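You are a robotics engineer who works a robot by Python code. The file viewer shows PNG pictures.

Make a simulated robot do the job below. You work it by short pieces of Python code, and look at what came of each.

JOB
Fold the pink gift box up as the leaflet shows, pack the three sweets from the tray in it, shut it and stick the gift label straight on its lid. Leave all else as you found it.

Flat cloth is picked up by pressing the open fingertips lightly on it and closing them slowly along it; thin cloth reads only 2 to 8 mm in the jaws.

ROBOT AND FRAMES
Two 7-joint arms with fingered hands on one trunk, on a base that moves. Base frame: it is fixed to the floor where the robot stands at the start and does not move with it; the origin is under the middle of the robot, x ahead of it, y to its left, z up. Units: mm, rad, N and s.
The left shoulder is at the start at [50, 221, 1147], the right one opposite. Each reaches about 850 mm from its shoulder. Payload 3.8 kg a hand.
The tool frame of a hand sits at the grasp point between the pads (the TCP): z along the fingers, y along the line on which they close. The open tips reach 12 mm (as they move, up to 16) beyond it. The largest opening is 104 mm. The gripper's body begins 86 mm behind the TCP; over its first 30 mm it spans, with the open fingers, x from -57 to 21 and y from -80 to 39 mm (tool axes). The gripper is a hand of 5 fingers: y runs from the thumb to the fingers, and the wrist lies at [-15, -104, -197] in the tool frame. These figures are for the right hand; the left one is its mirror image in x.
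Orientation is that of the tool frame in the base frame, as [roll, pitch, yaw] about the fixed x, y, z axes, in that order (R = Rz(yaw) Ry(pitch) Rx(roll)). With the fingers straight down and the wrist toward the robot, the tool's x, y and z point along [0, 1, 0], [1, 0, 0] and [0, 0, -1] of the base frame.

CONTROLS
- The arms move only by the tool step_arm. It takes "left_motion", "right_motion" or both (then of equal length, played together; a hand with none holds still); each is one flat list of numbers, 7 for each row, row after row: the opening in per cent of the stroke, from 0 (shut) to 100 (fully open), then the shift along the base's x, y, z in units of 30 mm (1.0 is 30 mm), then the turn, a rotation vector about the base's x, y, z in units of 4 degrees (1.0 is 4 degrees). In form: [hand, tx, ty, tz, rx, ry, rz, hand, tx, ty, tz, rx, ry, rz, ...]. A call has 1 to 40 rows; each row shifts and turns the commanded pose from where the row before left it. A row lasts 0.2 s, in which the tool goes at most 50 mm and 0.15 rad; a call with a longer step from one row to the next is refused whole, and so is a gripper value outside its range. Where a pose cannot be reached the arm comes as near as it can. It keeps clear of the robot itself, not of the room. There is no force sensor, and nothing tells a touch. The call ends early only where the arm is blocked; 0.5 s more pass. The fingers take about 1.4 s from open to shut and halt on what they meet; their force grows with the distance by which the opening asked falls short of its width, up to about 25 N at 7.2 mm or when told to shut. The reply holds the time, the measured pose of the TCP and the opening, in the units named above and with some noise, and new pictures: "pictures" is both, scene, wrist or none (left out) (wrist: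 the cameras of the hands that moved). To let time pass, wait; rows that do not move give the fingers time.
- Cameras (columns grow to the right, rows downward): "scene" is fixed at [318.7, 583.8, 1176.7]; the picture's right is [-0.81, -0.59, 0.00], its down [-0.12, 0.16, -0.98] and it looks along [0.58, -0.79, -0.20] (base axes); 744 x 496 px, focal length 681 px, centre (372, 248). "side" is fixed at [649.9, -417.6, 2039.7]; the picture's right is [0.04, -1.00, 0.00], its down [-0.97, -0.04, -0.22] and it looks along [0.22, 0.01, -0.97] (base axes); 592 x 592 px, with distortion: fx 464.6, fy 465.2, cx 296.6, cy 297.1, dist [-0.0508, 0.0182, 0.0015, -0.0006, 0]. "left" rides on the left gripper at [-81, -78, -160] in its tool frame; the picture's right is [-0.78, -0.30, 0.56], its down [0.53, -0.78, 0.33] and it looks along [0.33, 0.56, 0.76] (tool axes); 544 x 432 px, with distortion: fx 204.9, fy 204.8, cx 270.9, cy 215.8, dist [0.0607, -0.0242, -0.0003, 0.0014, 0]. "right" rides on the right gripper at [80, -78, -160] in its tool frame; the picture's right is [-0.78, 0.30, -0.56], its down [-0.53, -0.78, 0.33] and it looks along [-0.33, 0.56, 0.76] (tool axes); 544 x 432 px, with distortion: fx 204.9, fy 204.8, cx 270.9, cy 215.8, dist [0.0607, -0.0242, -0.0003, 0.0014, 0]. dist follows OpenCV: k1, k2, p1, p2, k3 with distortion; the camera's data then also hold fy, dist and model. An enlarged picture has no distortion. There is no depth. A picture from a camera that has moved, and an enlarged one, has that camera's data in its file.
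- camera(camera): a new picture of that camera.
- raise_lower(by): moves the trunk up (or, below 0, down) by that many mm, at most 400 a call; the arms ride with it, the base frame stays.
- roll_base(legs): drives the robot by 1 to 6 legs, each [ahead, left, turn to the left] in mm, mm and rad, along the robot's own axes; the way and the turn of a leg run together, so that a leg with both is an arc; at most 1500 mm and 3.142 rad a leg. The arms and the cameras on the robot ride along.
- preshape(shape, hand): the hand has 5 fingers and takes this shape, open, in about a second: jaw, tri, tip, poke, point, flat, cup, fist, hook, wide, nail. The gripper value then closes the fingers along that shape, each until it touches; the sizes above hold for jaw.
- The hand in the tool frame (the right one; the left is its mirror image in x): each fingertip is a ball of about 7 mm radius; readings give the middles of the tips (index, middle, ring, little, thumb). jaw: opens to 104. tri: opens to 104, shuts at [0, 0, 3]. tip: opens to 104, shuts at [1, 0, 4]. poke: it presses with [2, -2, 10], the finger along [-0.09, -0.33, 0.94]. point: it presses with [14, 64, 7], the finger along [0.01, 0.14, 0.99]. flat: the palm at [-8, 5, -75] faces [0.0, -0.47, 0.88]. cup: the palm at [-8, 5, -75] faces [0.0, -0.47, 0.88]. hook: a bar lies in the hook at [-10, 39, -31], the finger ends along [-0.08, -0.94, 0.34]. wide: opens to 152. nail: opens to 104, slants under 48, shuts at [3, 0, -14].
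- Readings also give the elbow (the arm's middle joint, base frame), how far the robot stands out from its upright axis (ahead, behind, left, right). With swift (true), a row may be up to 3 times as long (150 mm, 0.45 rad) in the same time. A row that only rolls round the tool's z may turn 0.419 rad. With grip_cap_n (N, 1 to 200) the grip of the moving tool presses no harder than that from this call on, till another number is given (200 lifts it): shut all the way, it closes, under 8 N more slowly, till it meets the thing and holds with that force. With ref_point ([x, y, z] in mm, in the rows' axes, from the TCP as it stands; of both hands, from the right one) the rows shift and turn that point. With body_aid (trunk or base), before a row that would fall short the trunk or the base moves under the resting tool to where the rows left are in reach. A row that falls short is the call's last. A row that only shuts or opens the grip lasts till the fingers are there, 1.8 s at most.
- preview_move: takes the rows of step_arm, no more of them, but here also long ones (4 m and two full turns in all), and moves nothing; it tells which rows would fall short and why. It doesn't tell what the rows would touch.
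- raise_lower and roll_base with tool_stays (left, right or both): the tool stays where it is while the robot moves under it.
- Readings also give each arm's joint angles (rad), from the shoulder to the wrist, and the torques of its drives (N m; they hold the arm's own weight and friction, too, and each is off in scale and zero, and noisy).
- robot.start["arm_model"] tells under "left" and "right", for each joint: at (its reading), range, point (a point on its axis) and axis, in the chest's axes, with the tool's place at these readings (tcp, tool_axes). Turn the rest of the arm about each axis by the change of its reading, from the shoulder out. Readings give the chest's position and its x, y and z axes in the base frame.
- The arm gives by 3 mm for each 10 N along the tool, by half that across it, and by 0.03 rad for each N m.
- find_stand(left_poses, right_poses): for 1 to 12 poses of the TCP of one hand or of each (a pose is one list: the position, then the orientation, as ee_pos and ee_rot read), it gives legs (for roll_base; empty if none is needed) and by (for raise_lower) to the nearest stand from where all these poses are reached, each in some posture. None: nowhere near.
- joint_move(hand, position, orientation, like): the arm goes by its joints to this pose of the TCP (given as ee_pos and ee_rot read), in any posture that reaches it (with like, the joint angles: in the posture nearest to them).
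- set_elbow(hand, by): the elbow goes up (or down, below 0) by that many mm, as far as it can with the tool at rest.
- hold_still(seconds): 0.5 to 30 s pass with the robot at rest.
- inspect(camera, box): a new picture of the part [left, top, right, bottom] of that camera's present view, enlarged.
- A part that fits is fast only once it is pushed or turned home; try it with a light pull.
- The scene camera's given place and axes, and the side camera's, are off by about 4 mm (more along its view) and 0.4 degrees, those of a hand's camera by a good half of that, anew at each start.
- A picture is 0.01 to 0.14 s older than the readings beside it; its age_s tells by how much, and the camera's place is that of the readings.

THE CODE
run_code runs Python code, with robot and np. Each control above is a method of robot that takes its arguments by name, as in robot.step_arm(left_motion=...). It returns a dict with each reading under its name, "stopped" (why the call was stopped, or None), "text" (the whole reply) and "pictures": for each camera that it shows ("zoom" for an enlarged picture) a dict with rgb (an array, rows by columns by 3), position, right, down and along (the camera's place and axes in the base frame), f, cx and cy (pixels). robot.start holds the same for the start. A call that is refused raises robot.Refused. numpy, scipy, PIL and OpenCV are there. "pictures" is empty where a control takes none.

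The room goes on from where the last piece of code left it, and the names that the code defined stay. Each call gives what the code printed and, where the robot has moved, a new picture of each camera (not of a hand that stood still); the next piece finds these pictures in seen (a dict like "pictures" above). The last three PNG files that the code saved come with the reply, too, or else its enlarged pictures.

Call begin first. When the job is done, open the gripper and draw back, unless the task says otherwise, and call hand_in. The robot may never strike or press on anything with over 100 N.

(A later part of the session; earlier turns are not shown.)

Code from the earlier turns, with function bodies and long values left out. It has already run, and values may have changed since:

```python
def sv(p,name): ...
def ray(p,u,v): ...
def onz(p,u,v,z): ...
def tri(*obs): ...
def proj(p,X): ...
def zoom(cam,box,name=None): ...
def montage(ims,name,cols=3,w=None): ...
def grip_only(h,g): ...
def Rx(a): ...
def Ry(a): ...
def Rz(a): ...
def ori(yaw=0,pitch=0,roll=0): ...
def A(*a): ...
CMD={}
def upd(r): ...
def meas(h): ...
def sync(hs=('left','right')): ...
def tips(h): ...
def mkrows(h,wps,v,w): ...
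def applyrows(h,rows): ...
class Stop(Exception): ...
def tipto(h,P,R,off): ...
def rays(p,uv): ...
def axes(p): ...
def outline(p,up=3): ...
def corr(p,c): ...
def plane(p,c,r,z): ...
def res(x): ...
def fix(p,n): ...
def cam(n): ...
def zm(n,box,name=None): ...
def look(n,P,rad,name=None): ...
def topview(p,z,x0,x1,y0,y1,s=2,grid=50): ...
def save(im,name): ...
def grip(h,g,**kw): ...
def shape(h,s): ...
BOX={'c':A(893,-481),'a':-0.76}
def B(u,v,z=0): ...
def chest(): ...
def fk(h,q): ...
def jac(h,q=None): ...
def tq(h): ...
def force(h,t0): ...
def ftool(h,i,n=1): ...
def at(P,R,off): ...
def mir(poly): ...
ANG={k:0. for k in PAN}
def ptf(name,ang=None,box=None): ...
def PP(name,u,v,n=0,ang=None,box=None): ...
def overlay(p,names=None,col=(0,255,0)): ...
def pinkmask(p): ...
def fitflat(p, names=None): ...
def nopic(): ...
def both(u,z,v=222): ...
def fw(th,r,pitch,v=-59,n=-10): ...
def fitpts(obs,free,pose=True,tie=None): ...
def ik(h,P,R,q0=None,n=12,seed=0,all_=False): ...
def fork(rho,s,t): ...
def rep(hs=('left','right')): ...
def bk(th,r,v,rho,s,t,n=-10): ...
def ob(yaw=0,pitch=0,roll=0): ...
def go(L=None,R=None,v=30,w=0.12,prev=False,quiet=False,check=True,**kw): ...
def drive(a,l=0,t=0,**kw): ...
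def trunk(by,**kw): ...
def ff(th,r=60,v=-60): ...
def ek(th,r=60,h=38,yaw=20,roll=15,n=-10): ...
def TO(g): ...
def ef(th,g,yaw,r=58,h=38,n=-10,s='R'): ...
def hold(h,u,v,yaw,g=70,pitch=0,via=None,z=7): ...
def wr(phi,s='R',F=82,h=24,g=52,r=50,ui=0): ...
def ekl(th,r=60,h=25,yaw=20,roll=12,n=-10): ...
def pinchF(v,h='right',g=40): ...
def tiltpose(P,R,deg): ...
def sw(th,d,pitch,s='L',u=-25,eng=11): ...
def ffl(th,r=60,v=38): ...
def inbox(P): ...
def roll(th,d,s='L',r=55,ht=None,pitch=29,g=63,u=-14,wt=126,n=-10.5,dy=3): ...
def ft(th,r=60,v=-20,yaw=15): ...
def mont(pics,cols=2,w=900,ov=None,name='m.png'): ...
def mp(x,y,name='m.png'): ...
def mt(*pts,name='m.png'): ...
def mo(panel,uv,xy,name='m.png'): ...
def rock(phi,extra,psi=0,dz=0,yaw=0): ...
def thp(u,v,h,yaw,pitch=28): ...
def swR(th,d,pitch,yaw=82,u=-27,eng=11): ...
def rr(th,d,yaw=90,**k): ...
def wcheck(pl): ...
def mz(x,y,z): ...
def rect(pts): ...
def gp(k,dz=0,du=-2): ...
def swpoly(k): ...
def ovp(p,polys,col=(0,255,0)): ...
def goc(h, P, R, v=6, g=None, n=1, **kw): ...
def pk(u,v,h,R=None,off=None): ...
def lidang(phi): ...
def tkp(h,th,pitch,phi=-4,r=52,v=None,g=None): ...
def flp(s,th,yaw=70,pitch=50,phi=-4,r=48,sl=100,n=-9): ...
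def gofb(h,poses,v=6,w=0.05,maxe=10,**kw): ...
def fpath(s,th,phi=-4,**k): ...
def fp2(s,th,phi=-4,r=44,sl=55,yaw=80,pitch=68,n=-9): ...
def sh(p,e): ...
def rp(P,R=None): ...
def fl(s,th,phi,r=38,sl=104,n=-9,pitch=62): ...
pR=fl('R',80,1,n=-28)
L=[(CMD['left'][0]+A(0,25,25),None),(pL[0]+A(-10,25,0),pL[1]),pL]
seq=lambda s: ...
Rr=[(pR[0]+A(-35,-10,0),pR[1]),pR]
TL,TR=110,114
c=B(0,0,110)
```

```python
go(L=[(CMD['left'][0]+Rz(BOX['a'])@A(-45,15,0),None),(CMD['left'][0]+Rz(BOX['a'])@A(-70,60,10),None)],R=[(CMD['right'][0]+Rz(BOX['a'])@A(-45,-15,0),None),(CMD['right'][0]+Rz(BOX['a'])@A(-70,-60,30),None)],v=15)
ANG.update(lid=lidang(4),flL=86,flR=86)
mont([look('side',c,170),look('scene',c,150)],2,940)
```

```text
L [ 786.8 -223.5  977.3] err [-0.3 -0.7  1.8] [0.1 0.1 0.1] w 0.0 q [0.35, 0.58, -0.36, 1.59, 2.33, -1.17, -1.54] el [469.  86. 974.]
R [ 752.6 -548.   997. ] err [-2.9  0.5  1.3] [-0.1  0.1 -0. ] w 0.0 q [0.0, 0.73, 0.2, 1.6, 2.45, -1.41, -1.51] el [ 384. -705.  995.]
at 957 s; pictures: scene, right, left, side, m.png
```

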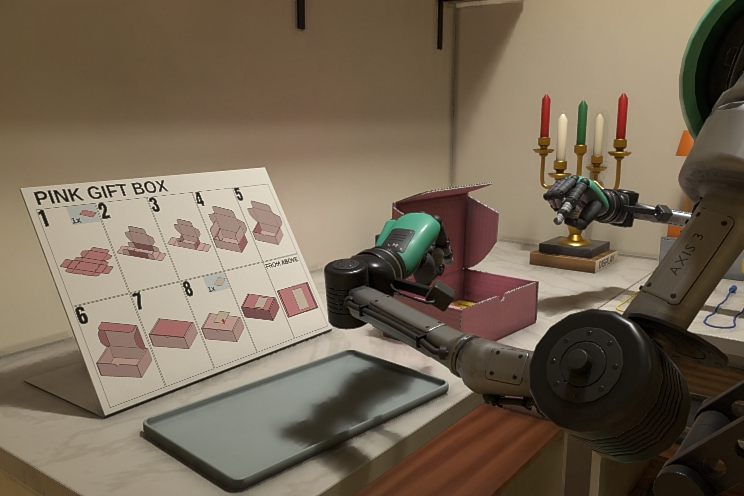

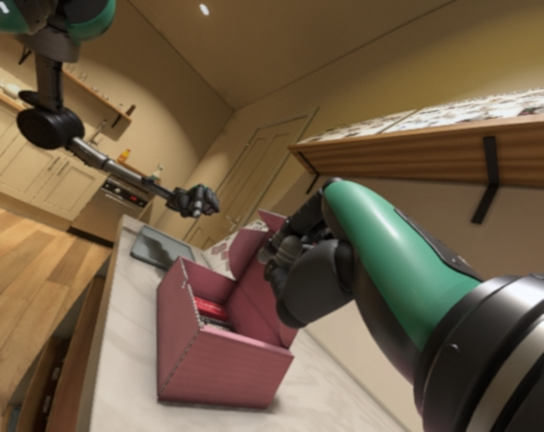

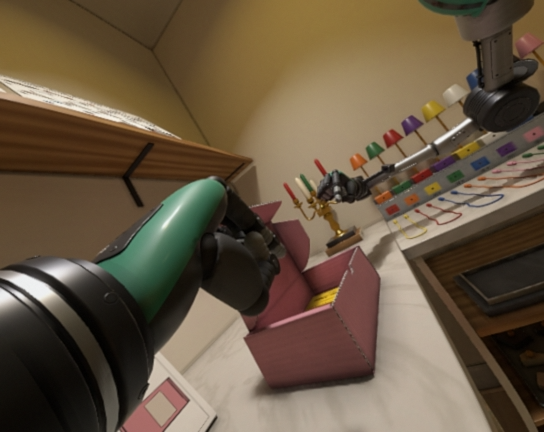

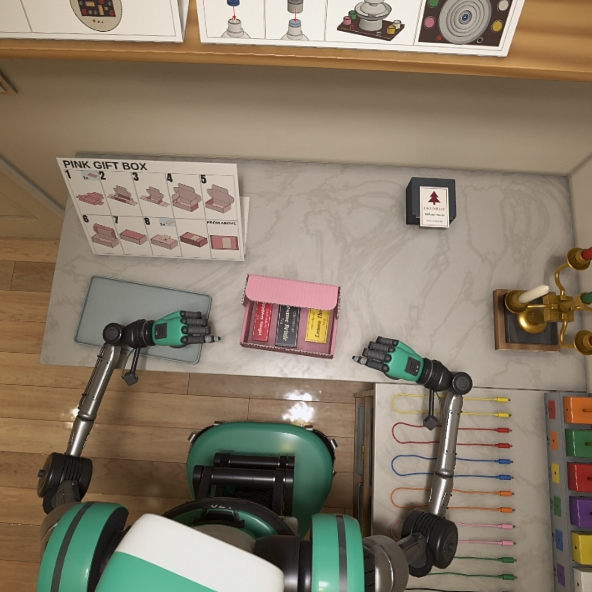

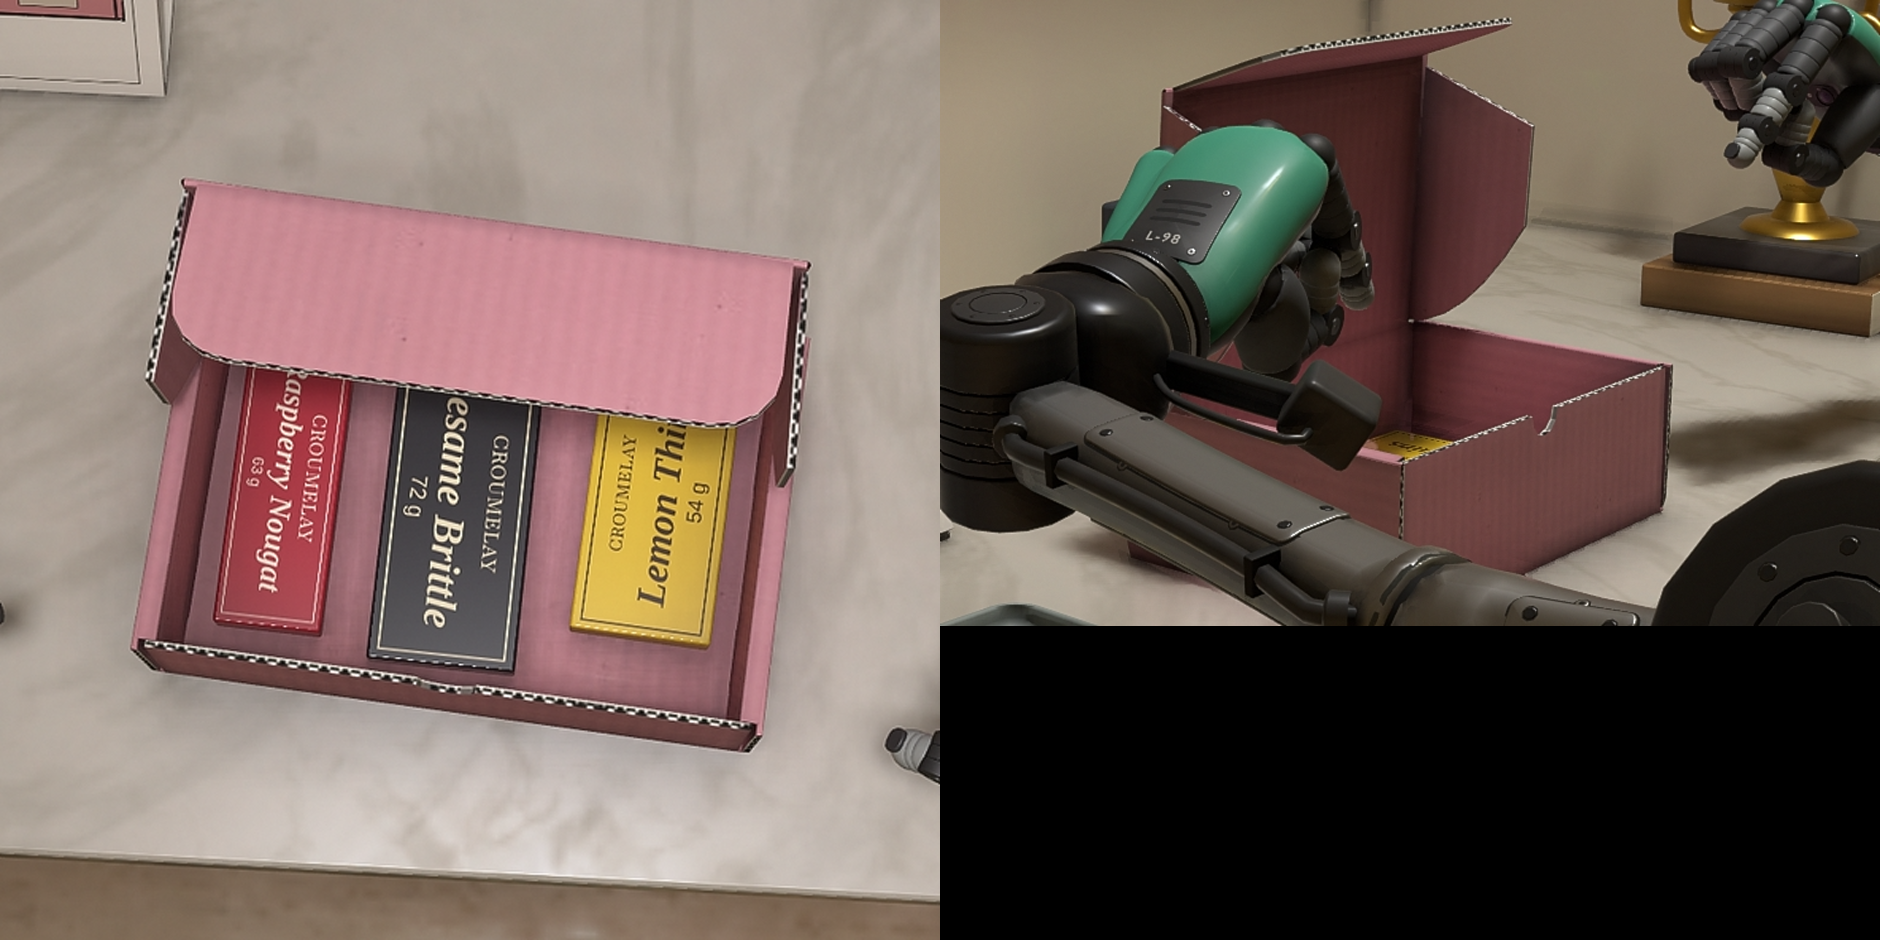

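```python
obs=[mo('F',(-147,113),(139,641)),mo('F',(-147,-113),(755,725)),mo('lid',(292.5,104.5),(184,184)),mo('lid',(292.5,-104.5),(808,265)),
mo('flL',(264,168),(149,381)),mo('flL',(211,168),(166,402)),mo('flR',(264,-168),(792,467)),mo('flR',(211,-168),(781,486)),mo('tuck',(359.5,80),(232,360)),mo('tuck',(359.5,-80),(722,426)),mo('base',(-74.5,116),(157,668)),mo('base',(-74.5,-116),(749,750)),
mo('flR',(264,-168),(1532,126)),mo('flR',(211,-168),(1527,226)),mo('lid',(292.5,104.5),(1166,92)),mo('F',(-147,-113),(1663,366)),mo('F',(-147,113),(1403,462))]
fitpts(obs,['lid','flL','flR','tuck','F'])
nopic()
```

```text
box [ 849.5 -395.1] -5.6 {'lid': 1.6, 'flL': 83.8, 'flR': 86.0, 'tuck': 67.0, 'F': 91.8} res [3.  0.3 1.2 0.6 0.8 0.4 0.5 0.2 2.7 1.5 1.7 0.6 0.7 2.2 1.  2.  2.4]
at 957 s; pictures: a.png
```

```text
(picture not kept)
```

```python
def lp(phi,s,pitch=0,v=5,n=-8.5,g=100):
    R=ob(0,pitch); y=7+52*g/100
    return (at(PP('lid',147.5+s,v,n,{'lid':lidang(phi)}),R,A(0,y,3.5)),R,g)
p0=lp(3,128,n=-22)
go(R=[(B(-80,-170,260),ob(55,45))],v=25,quiet=True)
grip('right',100); shape('right','jaw')
pL=fl('L',84,3,n=-25)
go(R=[(p0[0]+A(-20,-40,100),ob(15,10),100),(p0[0]+A(0,0,75),p0[1])],L=[(pL[0]+A(-10,20,0),pL[1]),pL],v=25)
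go(R=[p0,1],v=15)
print(inbox(meas('right')[0]),inbox(p0[0]))
c=B(0,0,130)
mont([look('side',c,200),look('scene',c,190),look('left',c,170),look('right',c,170)],2,900,ov=['F','lid','tuck','flL','flR'])
```

```text
L [ 897.3 -261.6  995.2] err [ 1.2 -0.9  1.3] [0.1 0.1 0.1] w 0.0 q [0.77, 0.35, -0.48, 1.07, 2.28, -1.26, -1.58] el [ 570.   22. 1007.]
R [ 877.2 -392.1 1100.3] err [-1.8  0.9 -0.2] [-0.2  0.2 -0.1] w 102.1 q [-0.79, 2.54, 1.01, 1.83, 1.45, -1.1, 1.33] el [ 576. -657. 1358.]
R [ 875.6 -393.  1026.5] err [-3.4  0.   1. ] [-0.2  0.1  0. ] w 102.1 q [-0.91, 2.55, 0.94, 1.88, 1.27, -1.02, 1.48] el [ 595. -652. 1333.]
[ 25.8   4.7 208. ] [ 29.1   5.  207. ]
at 964 s; pictures: scene, right, left, side, m.png
```

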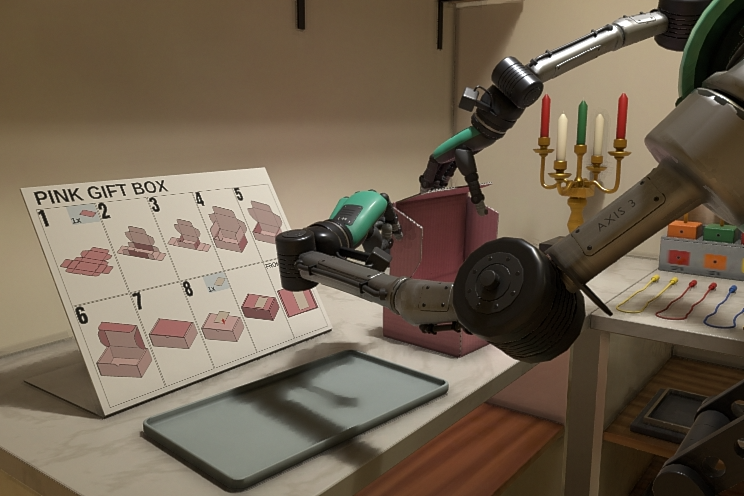

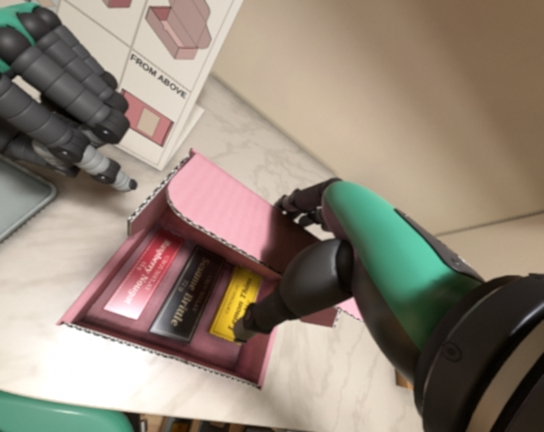

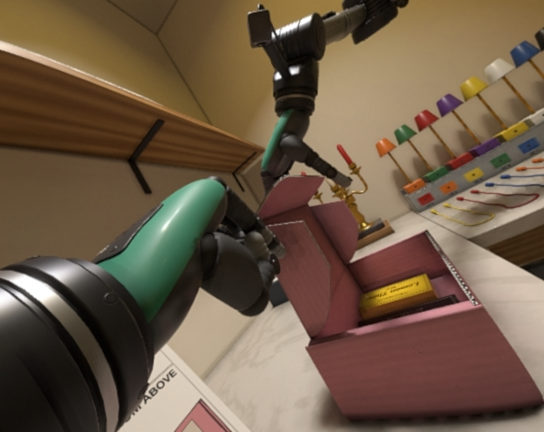

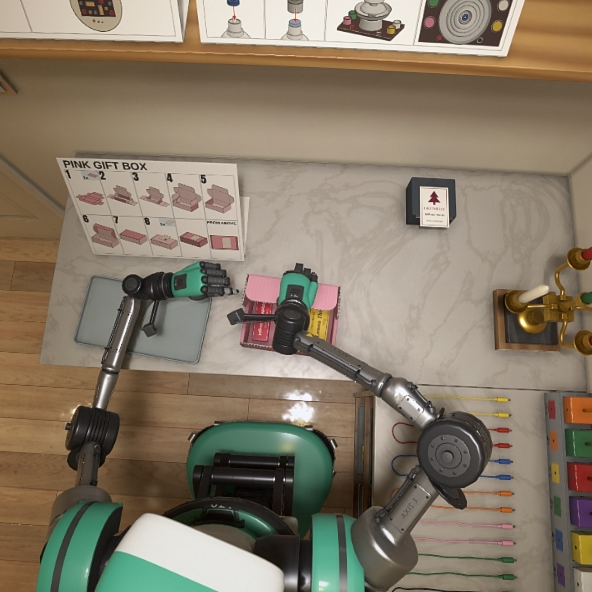

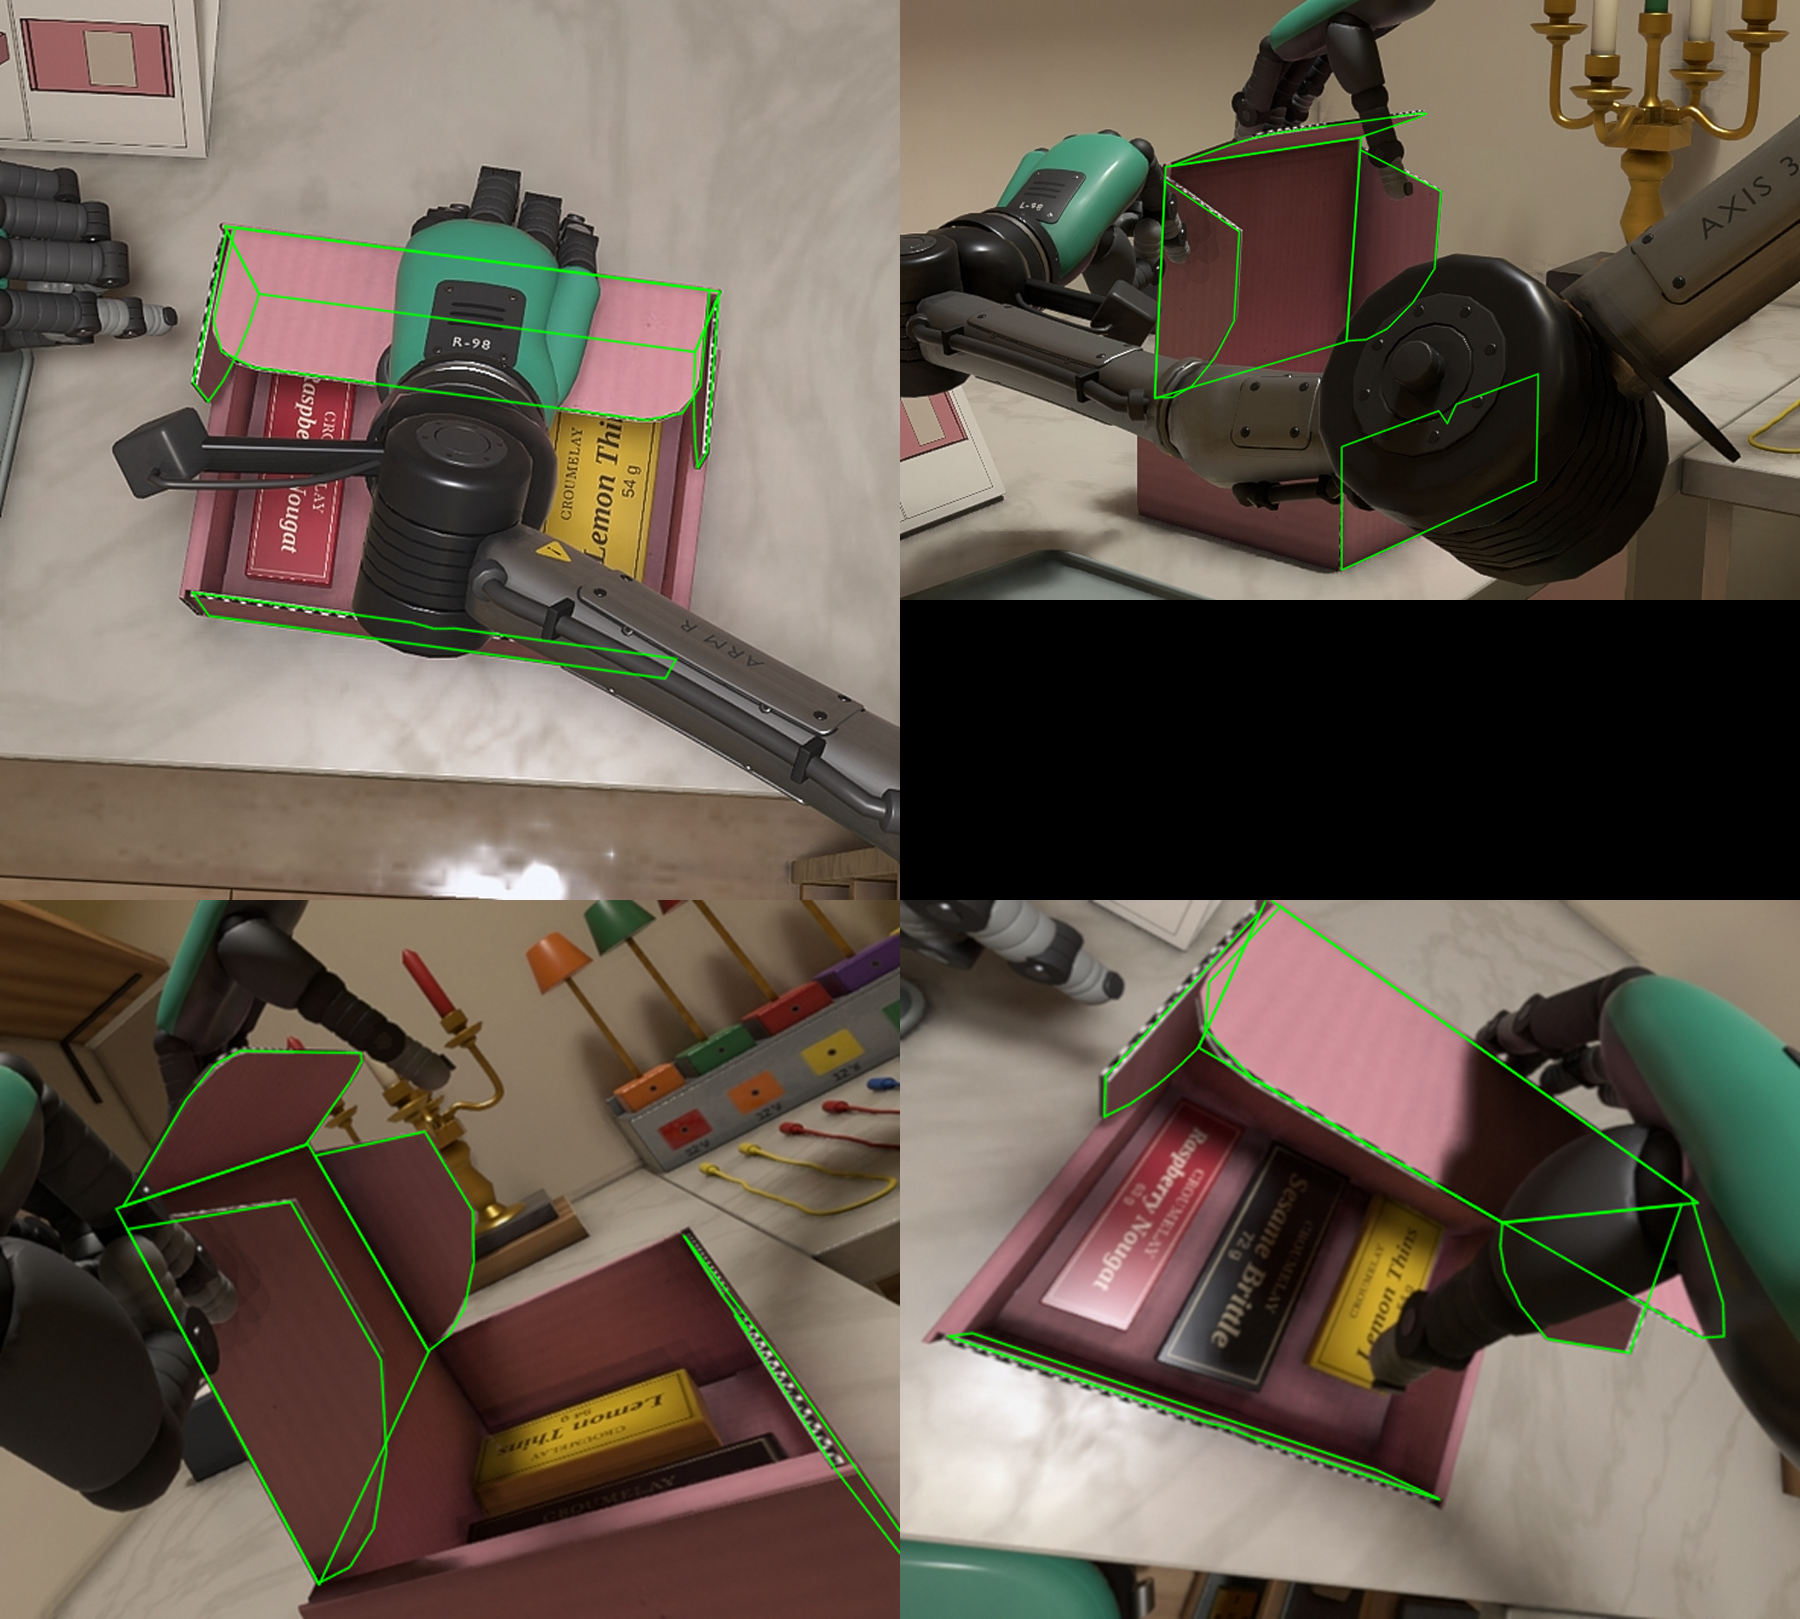

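```python
eR=meas('right')[0]-CMD['right'][0]
go(L=[fl('L',93,3)+(None,4)]+[fl('L',93,p)+(None,2) for p in (7,11,14,17)]+[1],
   R=[sh(lp(3,128),eR)+(4,)]+[sh(lp(p,128-(p-3)*0.35),eR)+(2,) for p in (7,11,14,17)]+[1],v=8)
ANG.update(lid=lidang(17),flL=90)
c=B(0,0,110)
mont([look('side',c,190),look('scene',c,170),look('left',B(50,0,80),130),look('right',B(50,60,80),130)],2,900,ov=['F','lid','tuck','flL','flR'])
```

```text
L [ 868.3 -281.   981.6] err [ 0.8 -1.1  1.5] [0.1 0.2 0. ] w 0.0 q [0.65, 0.36, -0.48, 1.22, 2.25, -1.2, -1.57] el [544.  25. 993.]
R [ 837.  -390.6 1015.8] err [-2.4 -1.8  0.2] [-0.2  0.1  0. ] w 101.1 q [-0.87, 2.52, 0.92, 2.03, 1.21, -1.05, 1.6] el [ 583. -661. 1337.]
at 967 s; pictures: scene, right, left, side, m.png
```

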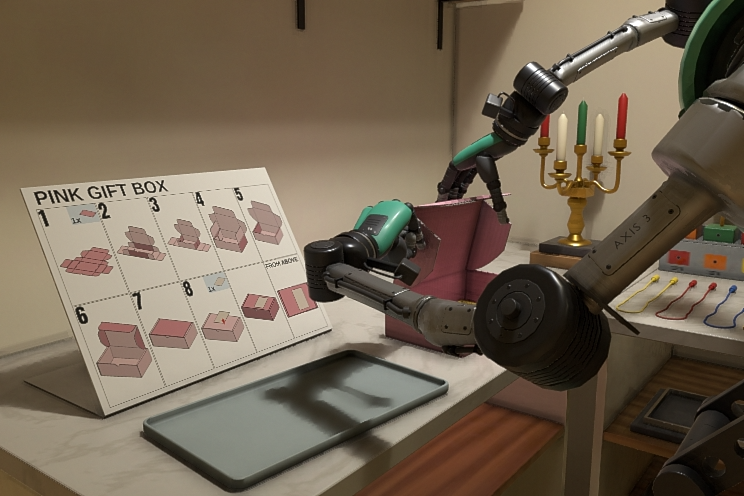

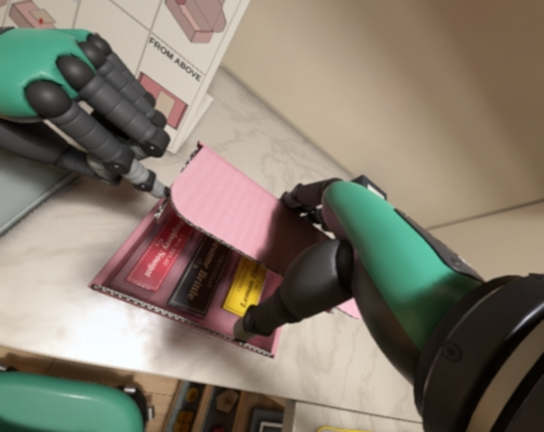

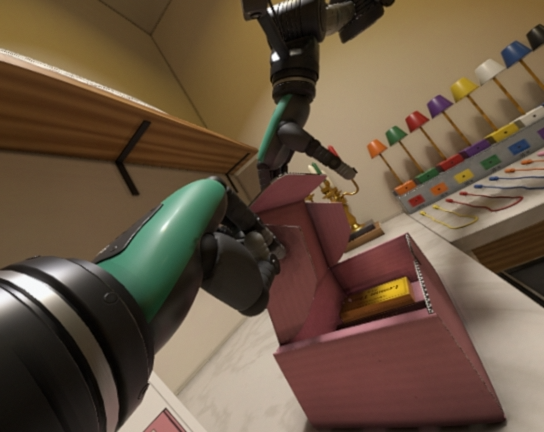

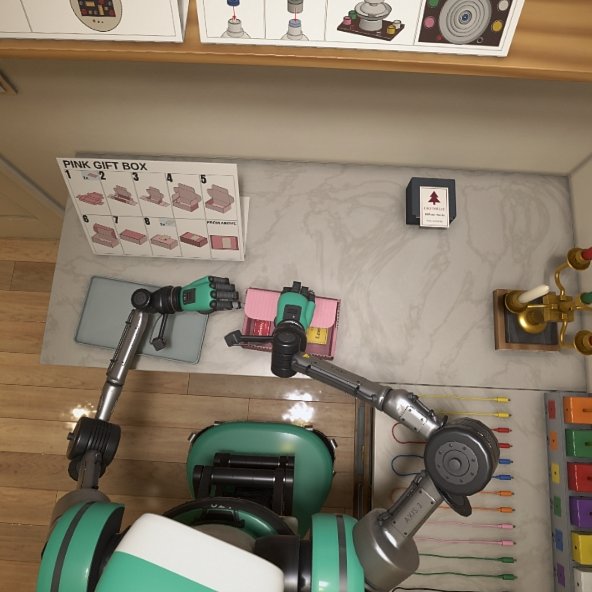

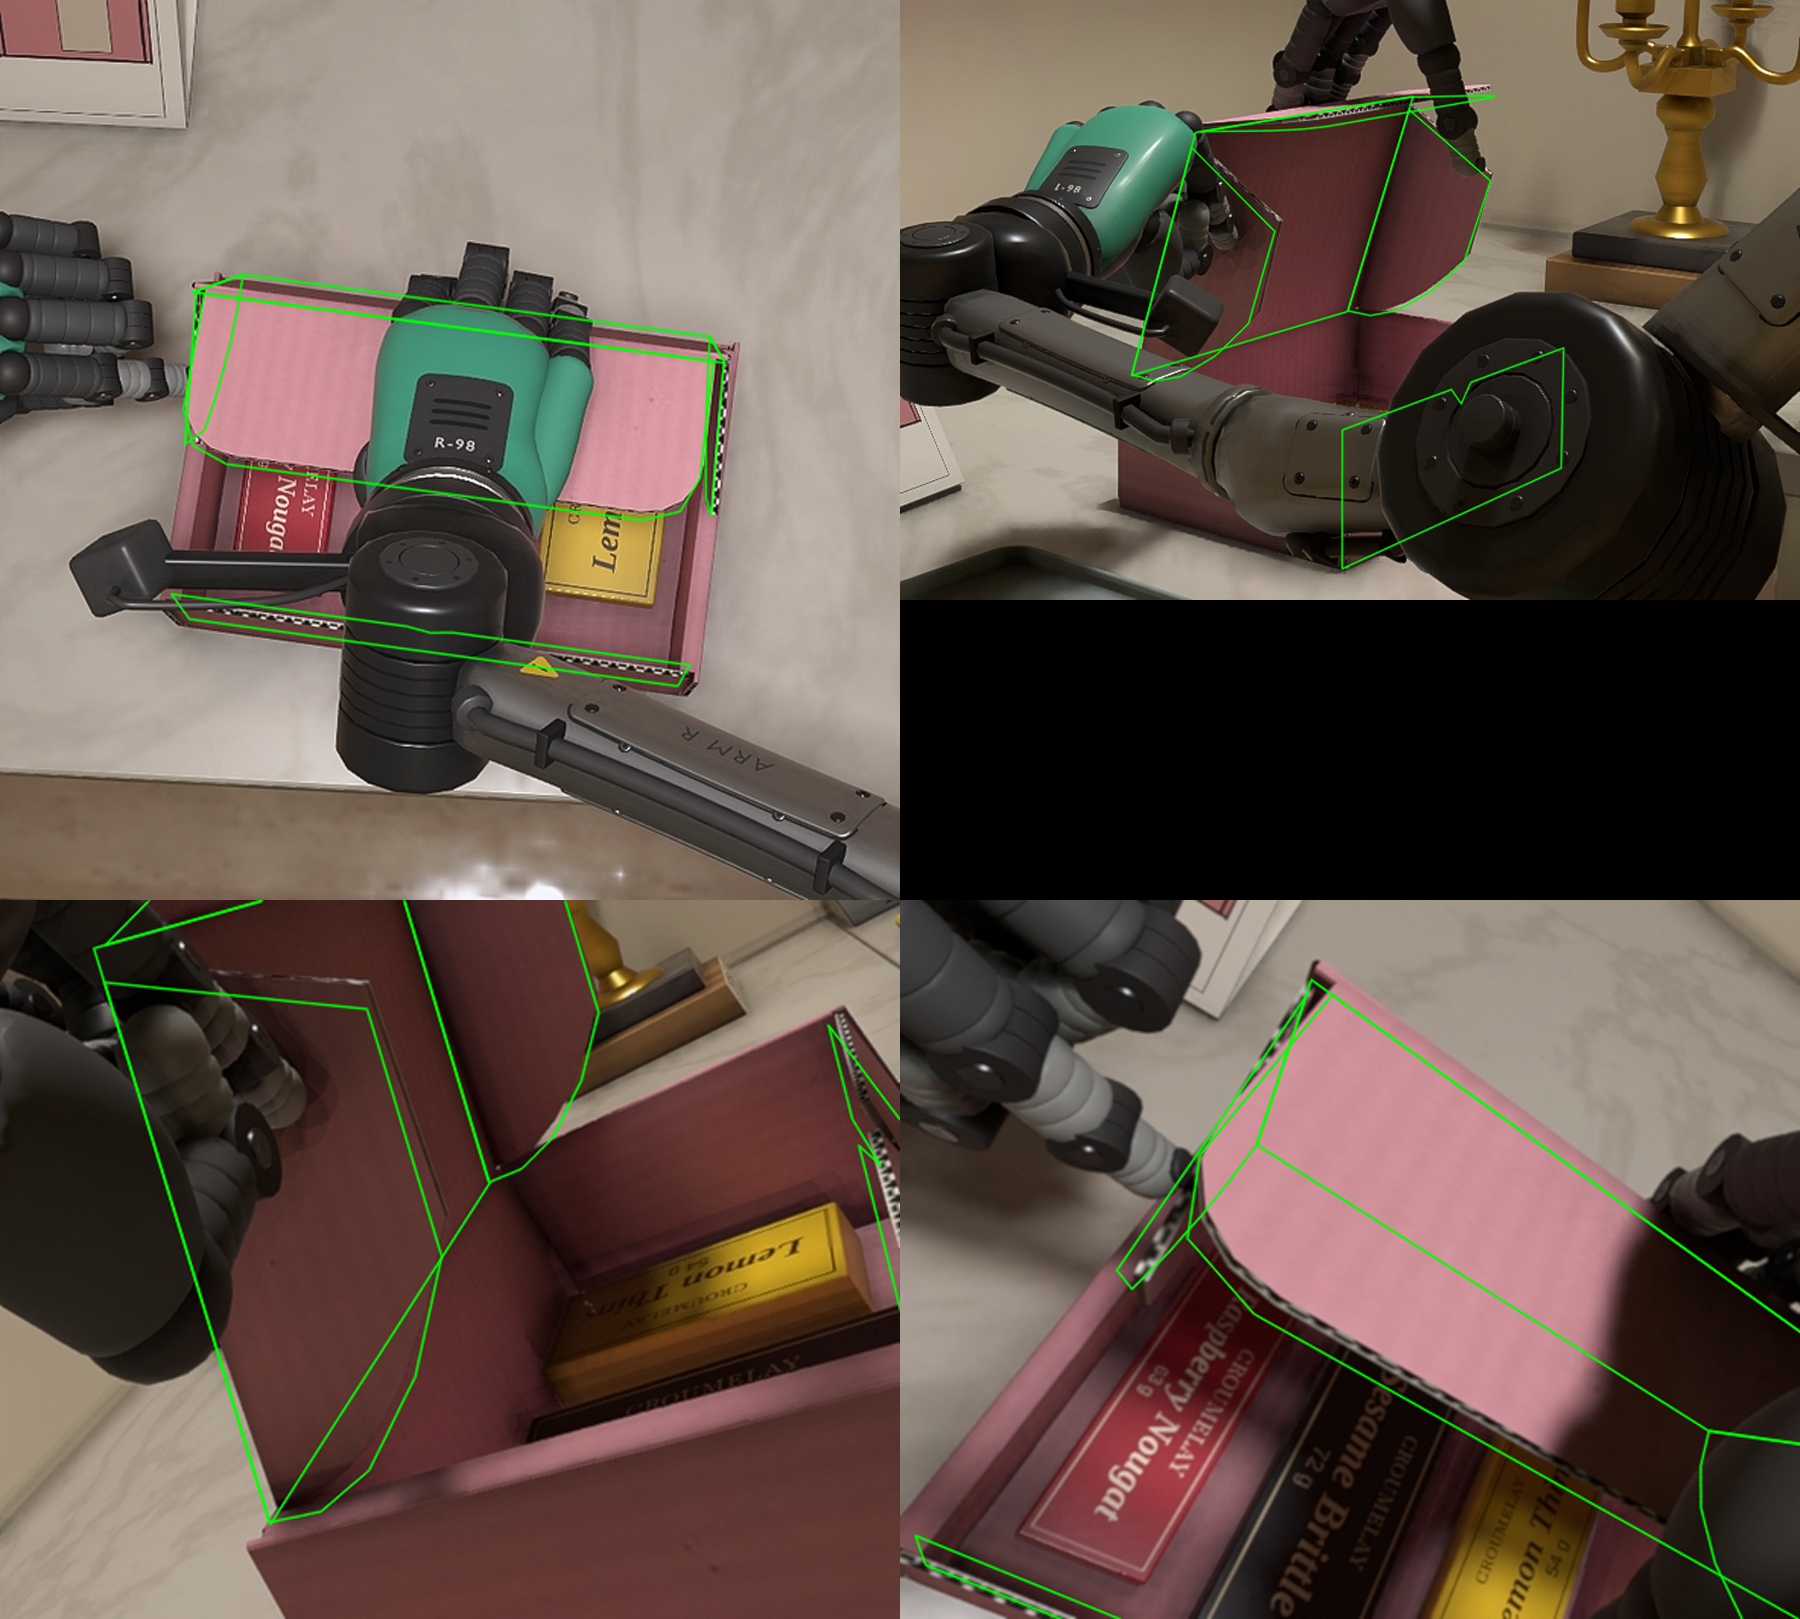

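```python
P,R=meas('right')
def onplane(x,y,P0,nrm):
    p,u,v=mp(x,y); a=onz(p,u,v,0.0); d=a-p['position']; t=((P0-p['position'])@nrm)/(d@nrm); return p['position']+t*d
for xy in [(1468,163),(1455,110),(1432,55),(1410,5),(1390,25),(1418,75),(1440,125)]:
    X=onplane(*xy,P+R@A(2,0,0),R[:,0]); print(xy,(R.T@(X-P)).round())
mont([look('side',B(55,-108,75),45),look('left',B(55,-108,75),45),look('scene',B(60,110,20),60),look('side',B(55,108,75),45)],2,700)
```

```text
(1468, 163) [  2. -61.   1.]
(1455, 110) [  2. -52. -27.]
(1432, 55) [  2. -37. -55.]
(1410, 5) [  2. -22. -80.]
(1390, 25) [  2. -10. -69.]
(1418, 75) [  2. -29. -43.]
(1440, 125) [  2. -43. -18.]
at 967 s; pictures: m.png
```

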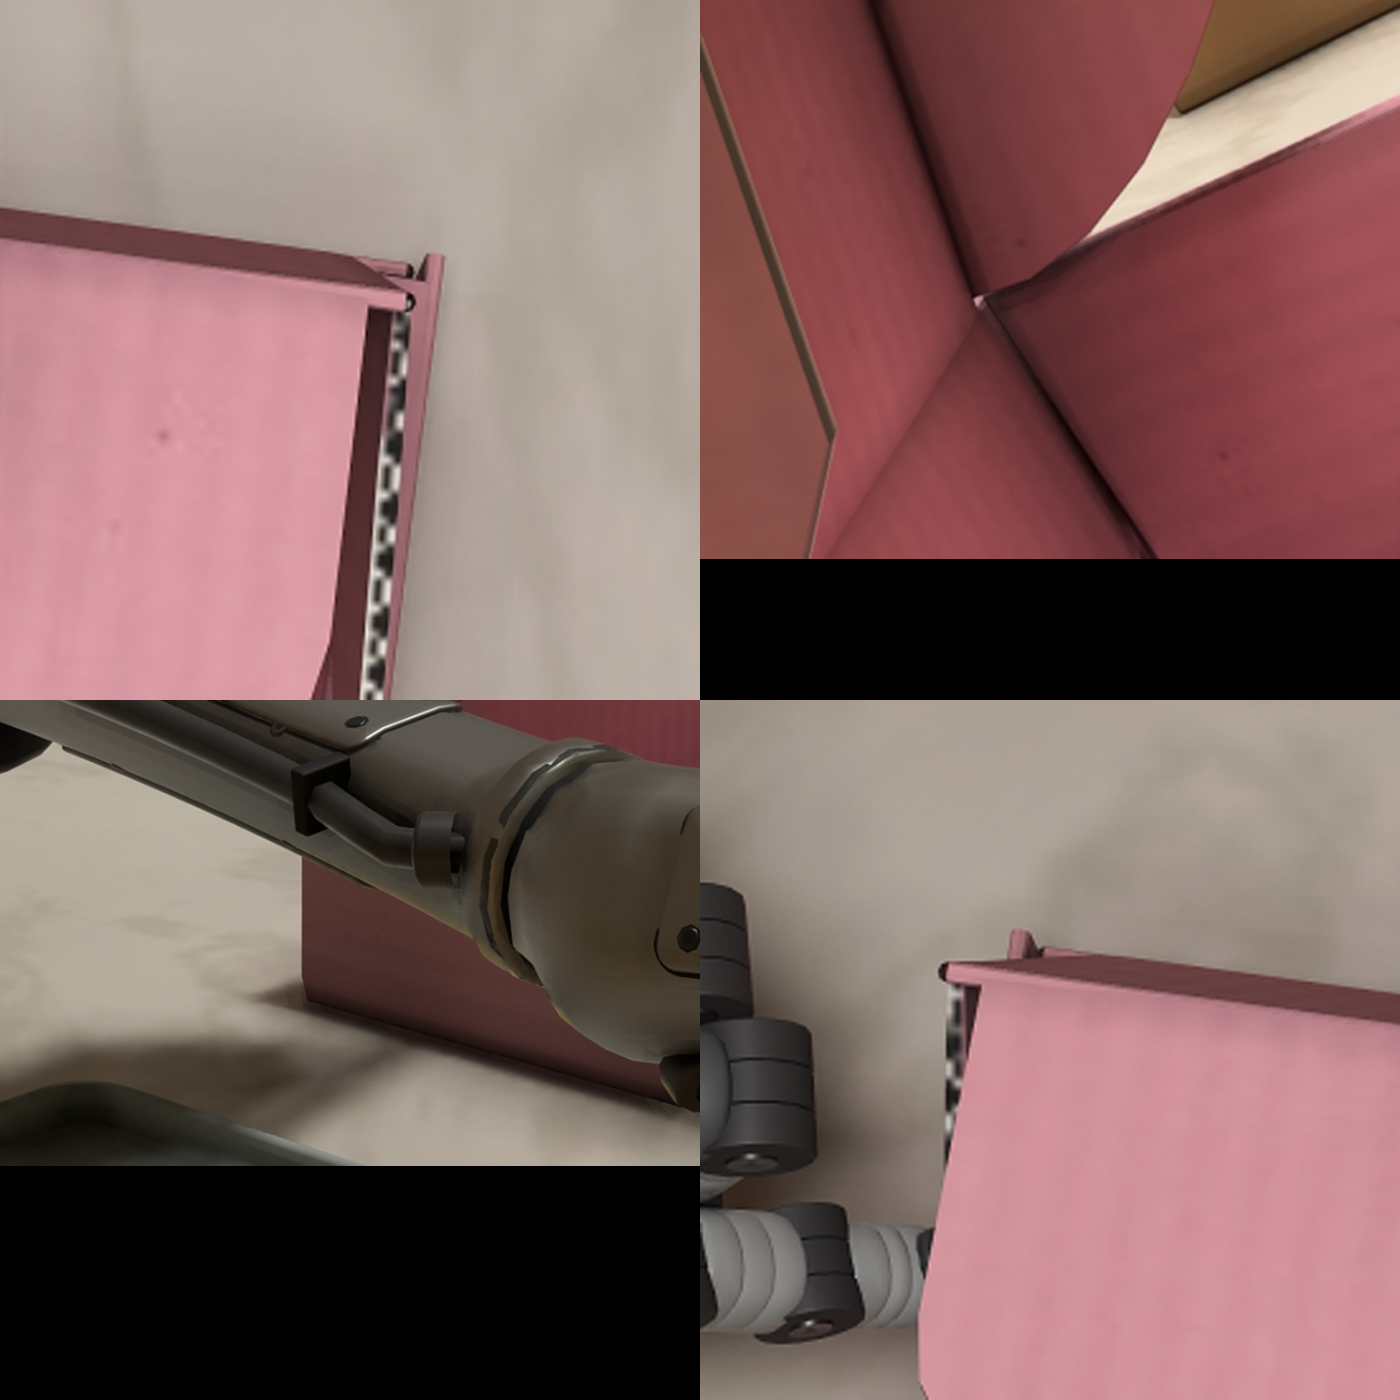

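```python
BOX['c']=BOX['c']+(Rz(BOX['a'])@A(-3.5,-1,0))[:2]
def clr(p,phi,t=67):
    P,R=p[0],p[1]; q=R.T@(PP('tuck',359.5,5,0,{'lid':lidang(phi),'tuck':t})-P); q2=R.T@(PP('lid',292.5,5,0,{'lid':lidang(phi)})-P)
    return q[1:].round(), round(q[1]-(-53-0.56*q[2])), q2[1:].round()
tr=[(17,119,-1),(20,116,-3),(24,112,-5),(28,108,-7),(31,105,-8)]
for a in tr: print(a,clr(lp(*a),a[0]))
eR=meas('right')[0]-CMD['right'][0]; t0=tq('right')
go(L=[fl('L',93,a[0])+(None,2) for a in tr]+[1],R=[sh(lp(*a),eR)+(2,) for a in tr]+[1],v=8)
print(force('right',t0))
ANG.update(lid=lidang(31),flL=90,flR=88)
c=B(0,0,100)
mont([look('side',c,190),look('scene',c,170),look('left',B(50,0,80),130),look('right',B(20,60,80),130)],2,900,ov=['F','lid','tuck','flL','flR'])
```

```text
(17, 119, -1) (array([-24., -24.]), 15, array([ 43., -19.]))
(20, 116, -3) (array([-27., -20.]), 15, array([ 40., -20.]))
(24, 112, -5) (array([-31., -14.]), 14, array([ 36., -21.]))
(28, 108, -7) (array([-35.,  -8.]), 14, array([ 31., -22.]))
(31, 105, -8) (array([-37.,  -4.]), 14, array([ 27., -22.]))
L [ 844.7 -281.5  963.3] err [ 0.  -2.9  2. ] [ 0.1  0.2 -0.1] w 0.0 q [0.57, 0.39, -0.48, 1.3, 2.27, -1.17, -1.6] el [527.  34. 978.]
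R [ 815.6 -386.  1001.4] err [-1.5 -0.1  2.5] [ 0.  -0.5  0.1] w 101.1 q [-0.89, 2.52, 0.93, 2.01, 1.35, -1.05, 1.51] el [ 589. -659. 1335.]
[ 2.4 -0.   3. ]
at 970 s; pictures: scene, right, left, side, m.png
```

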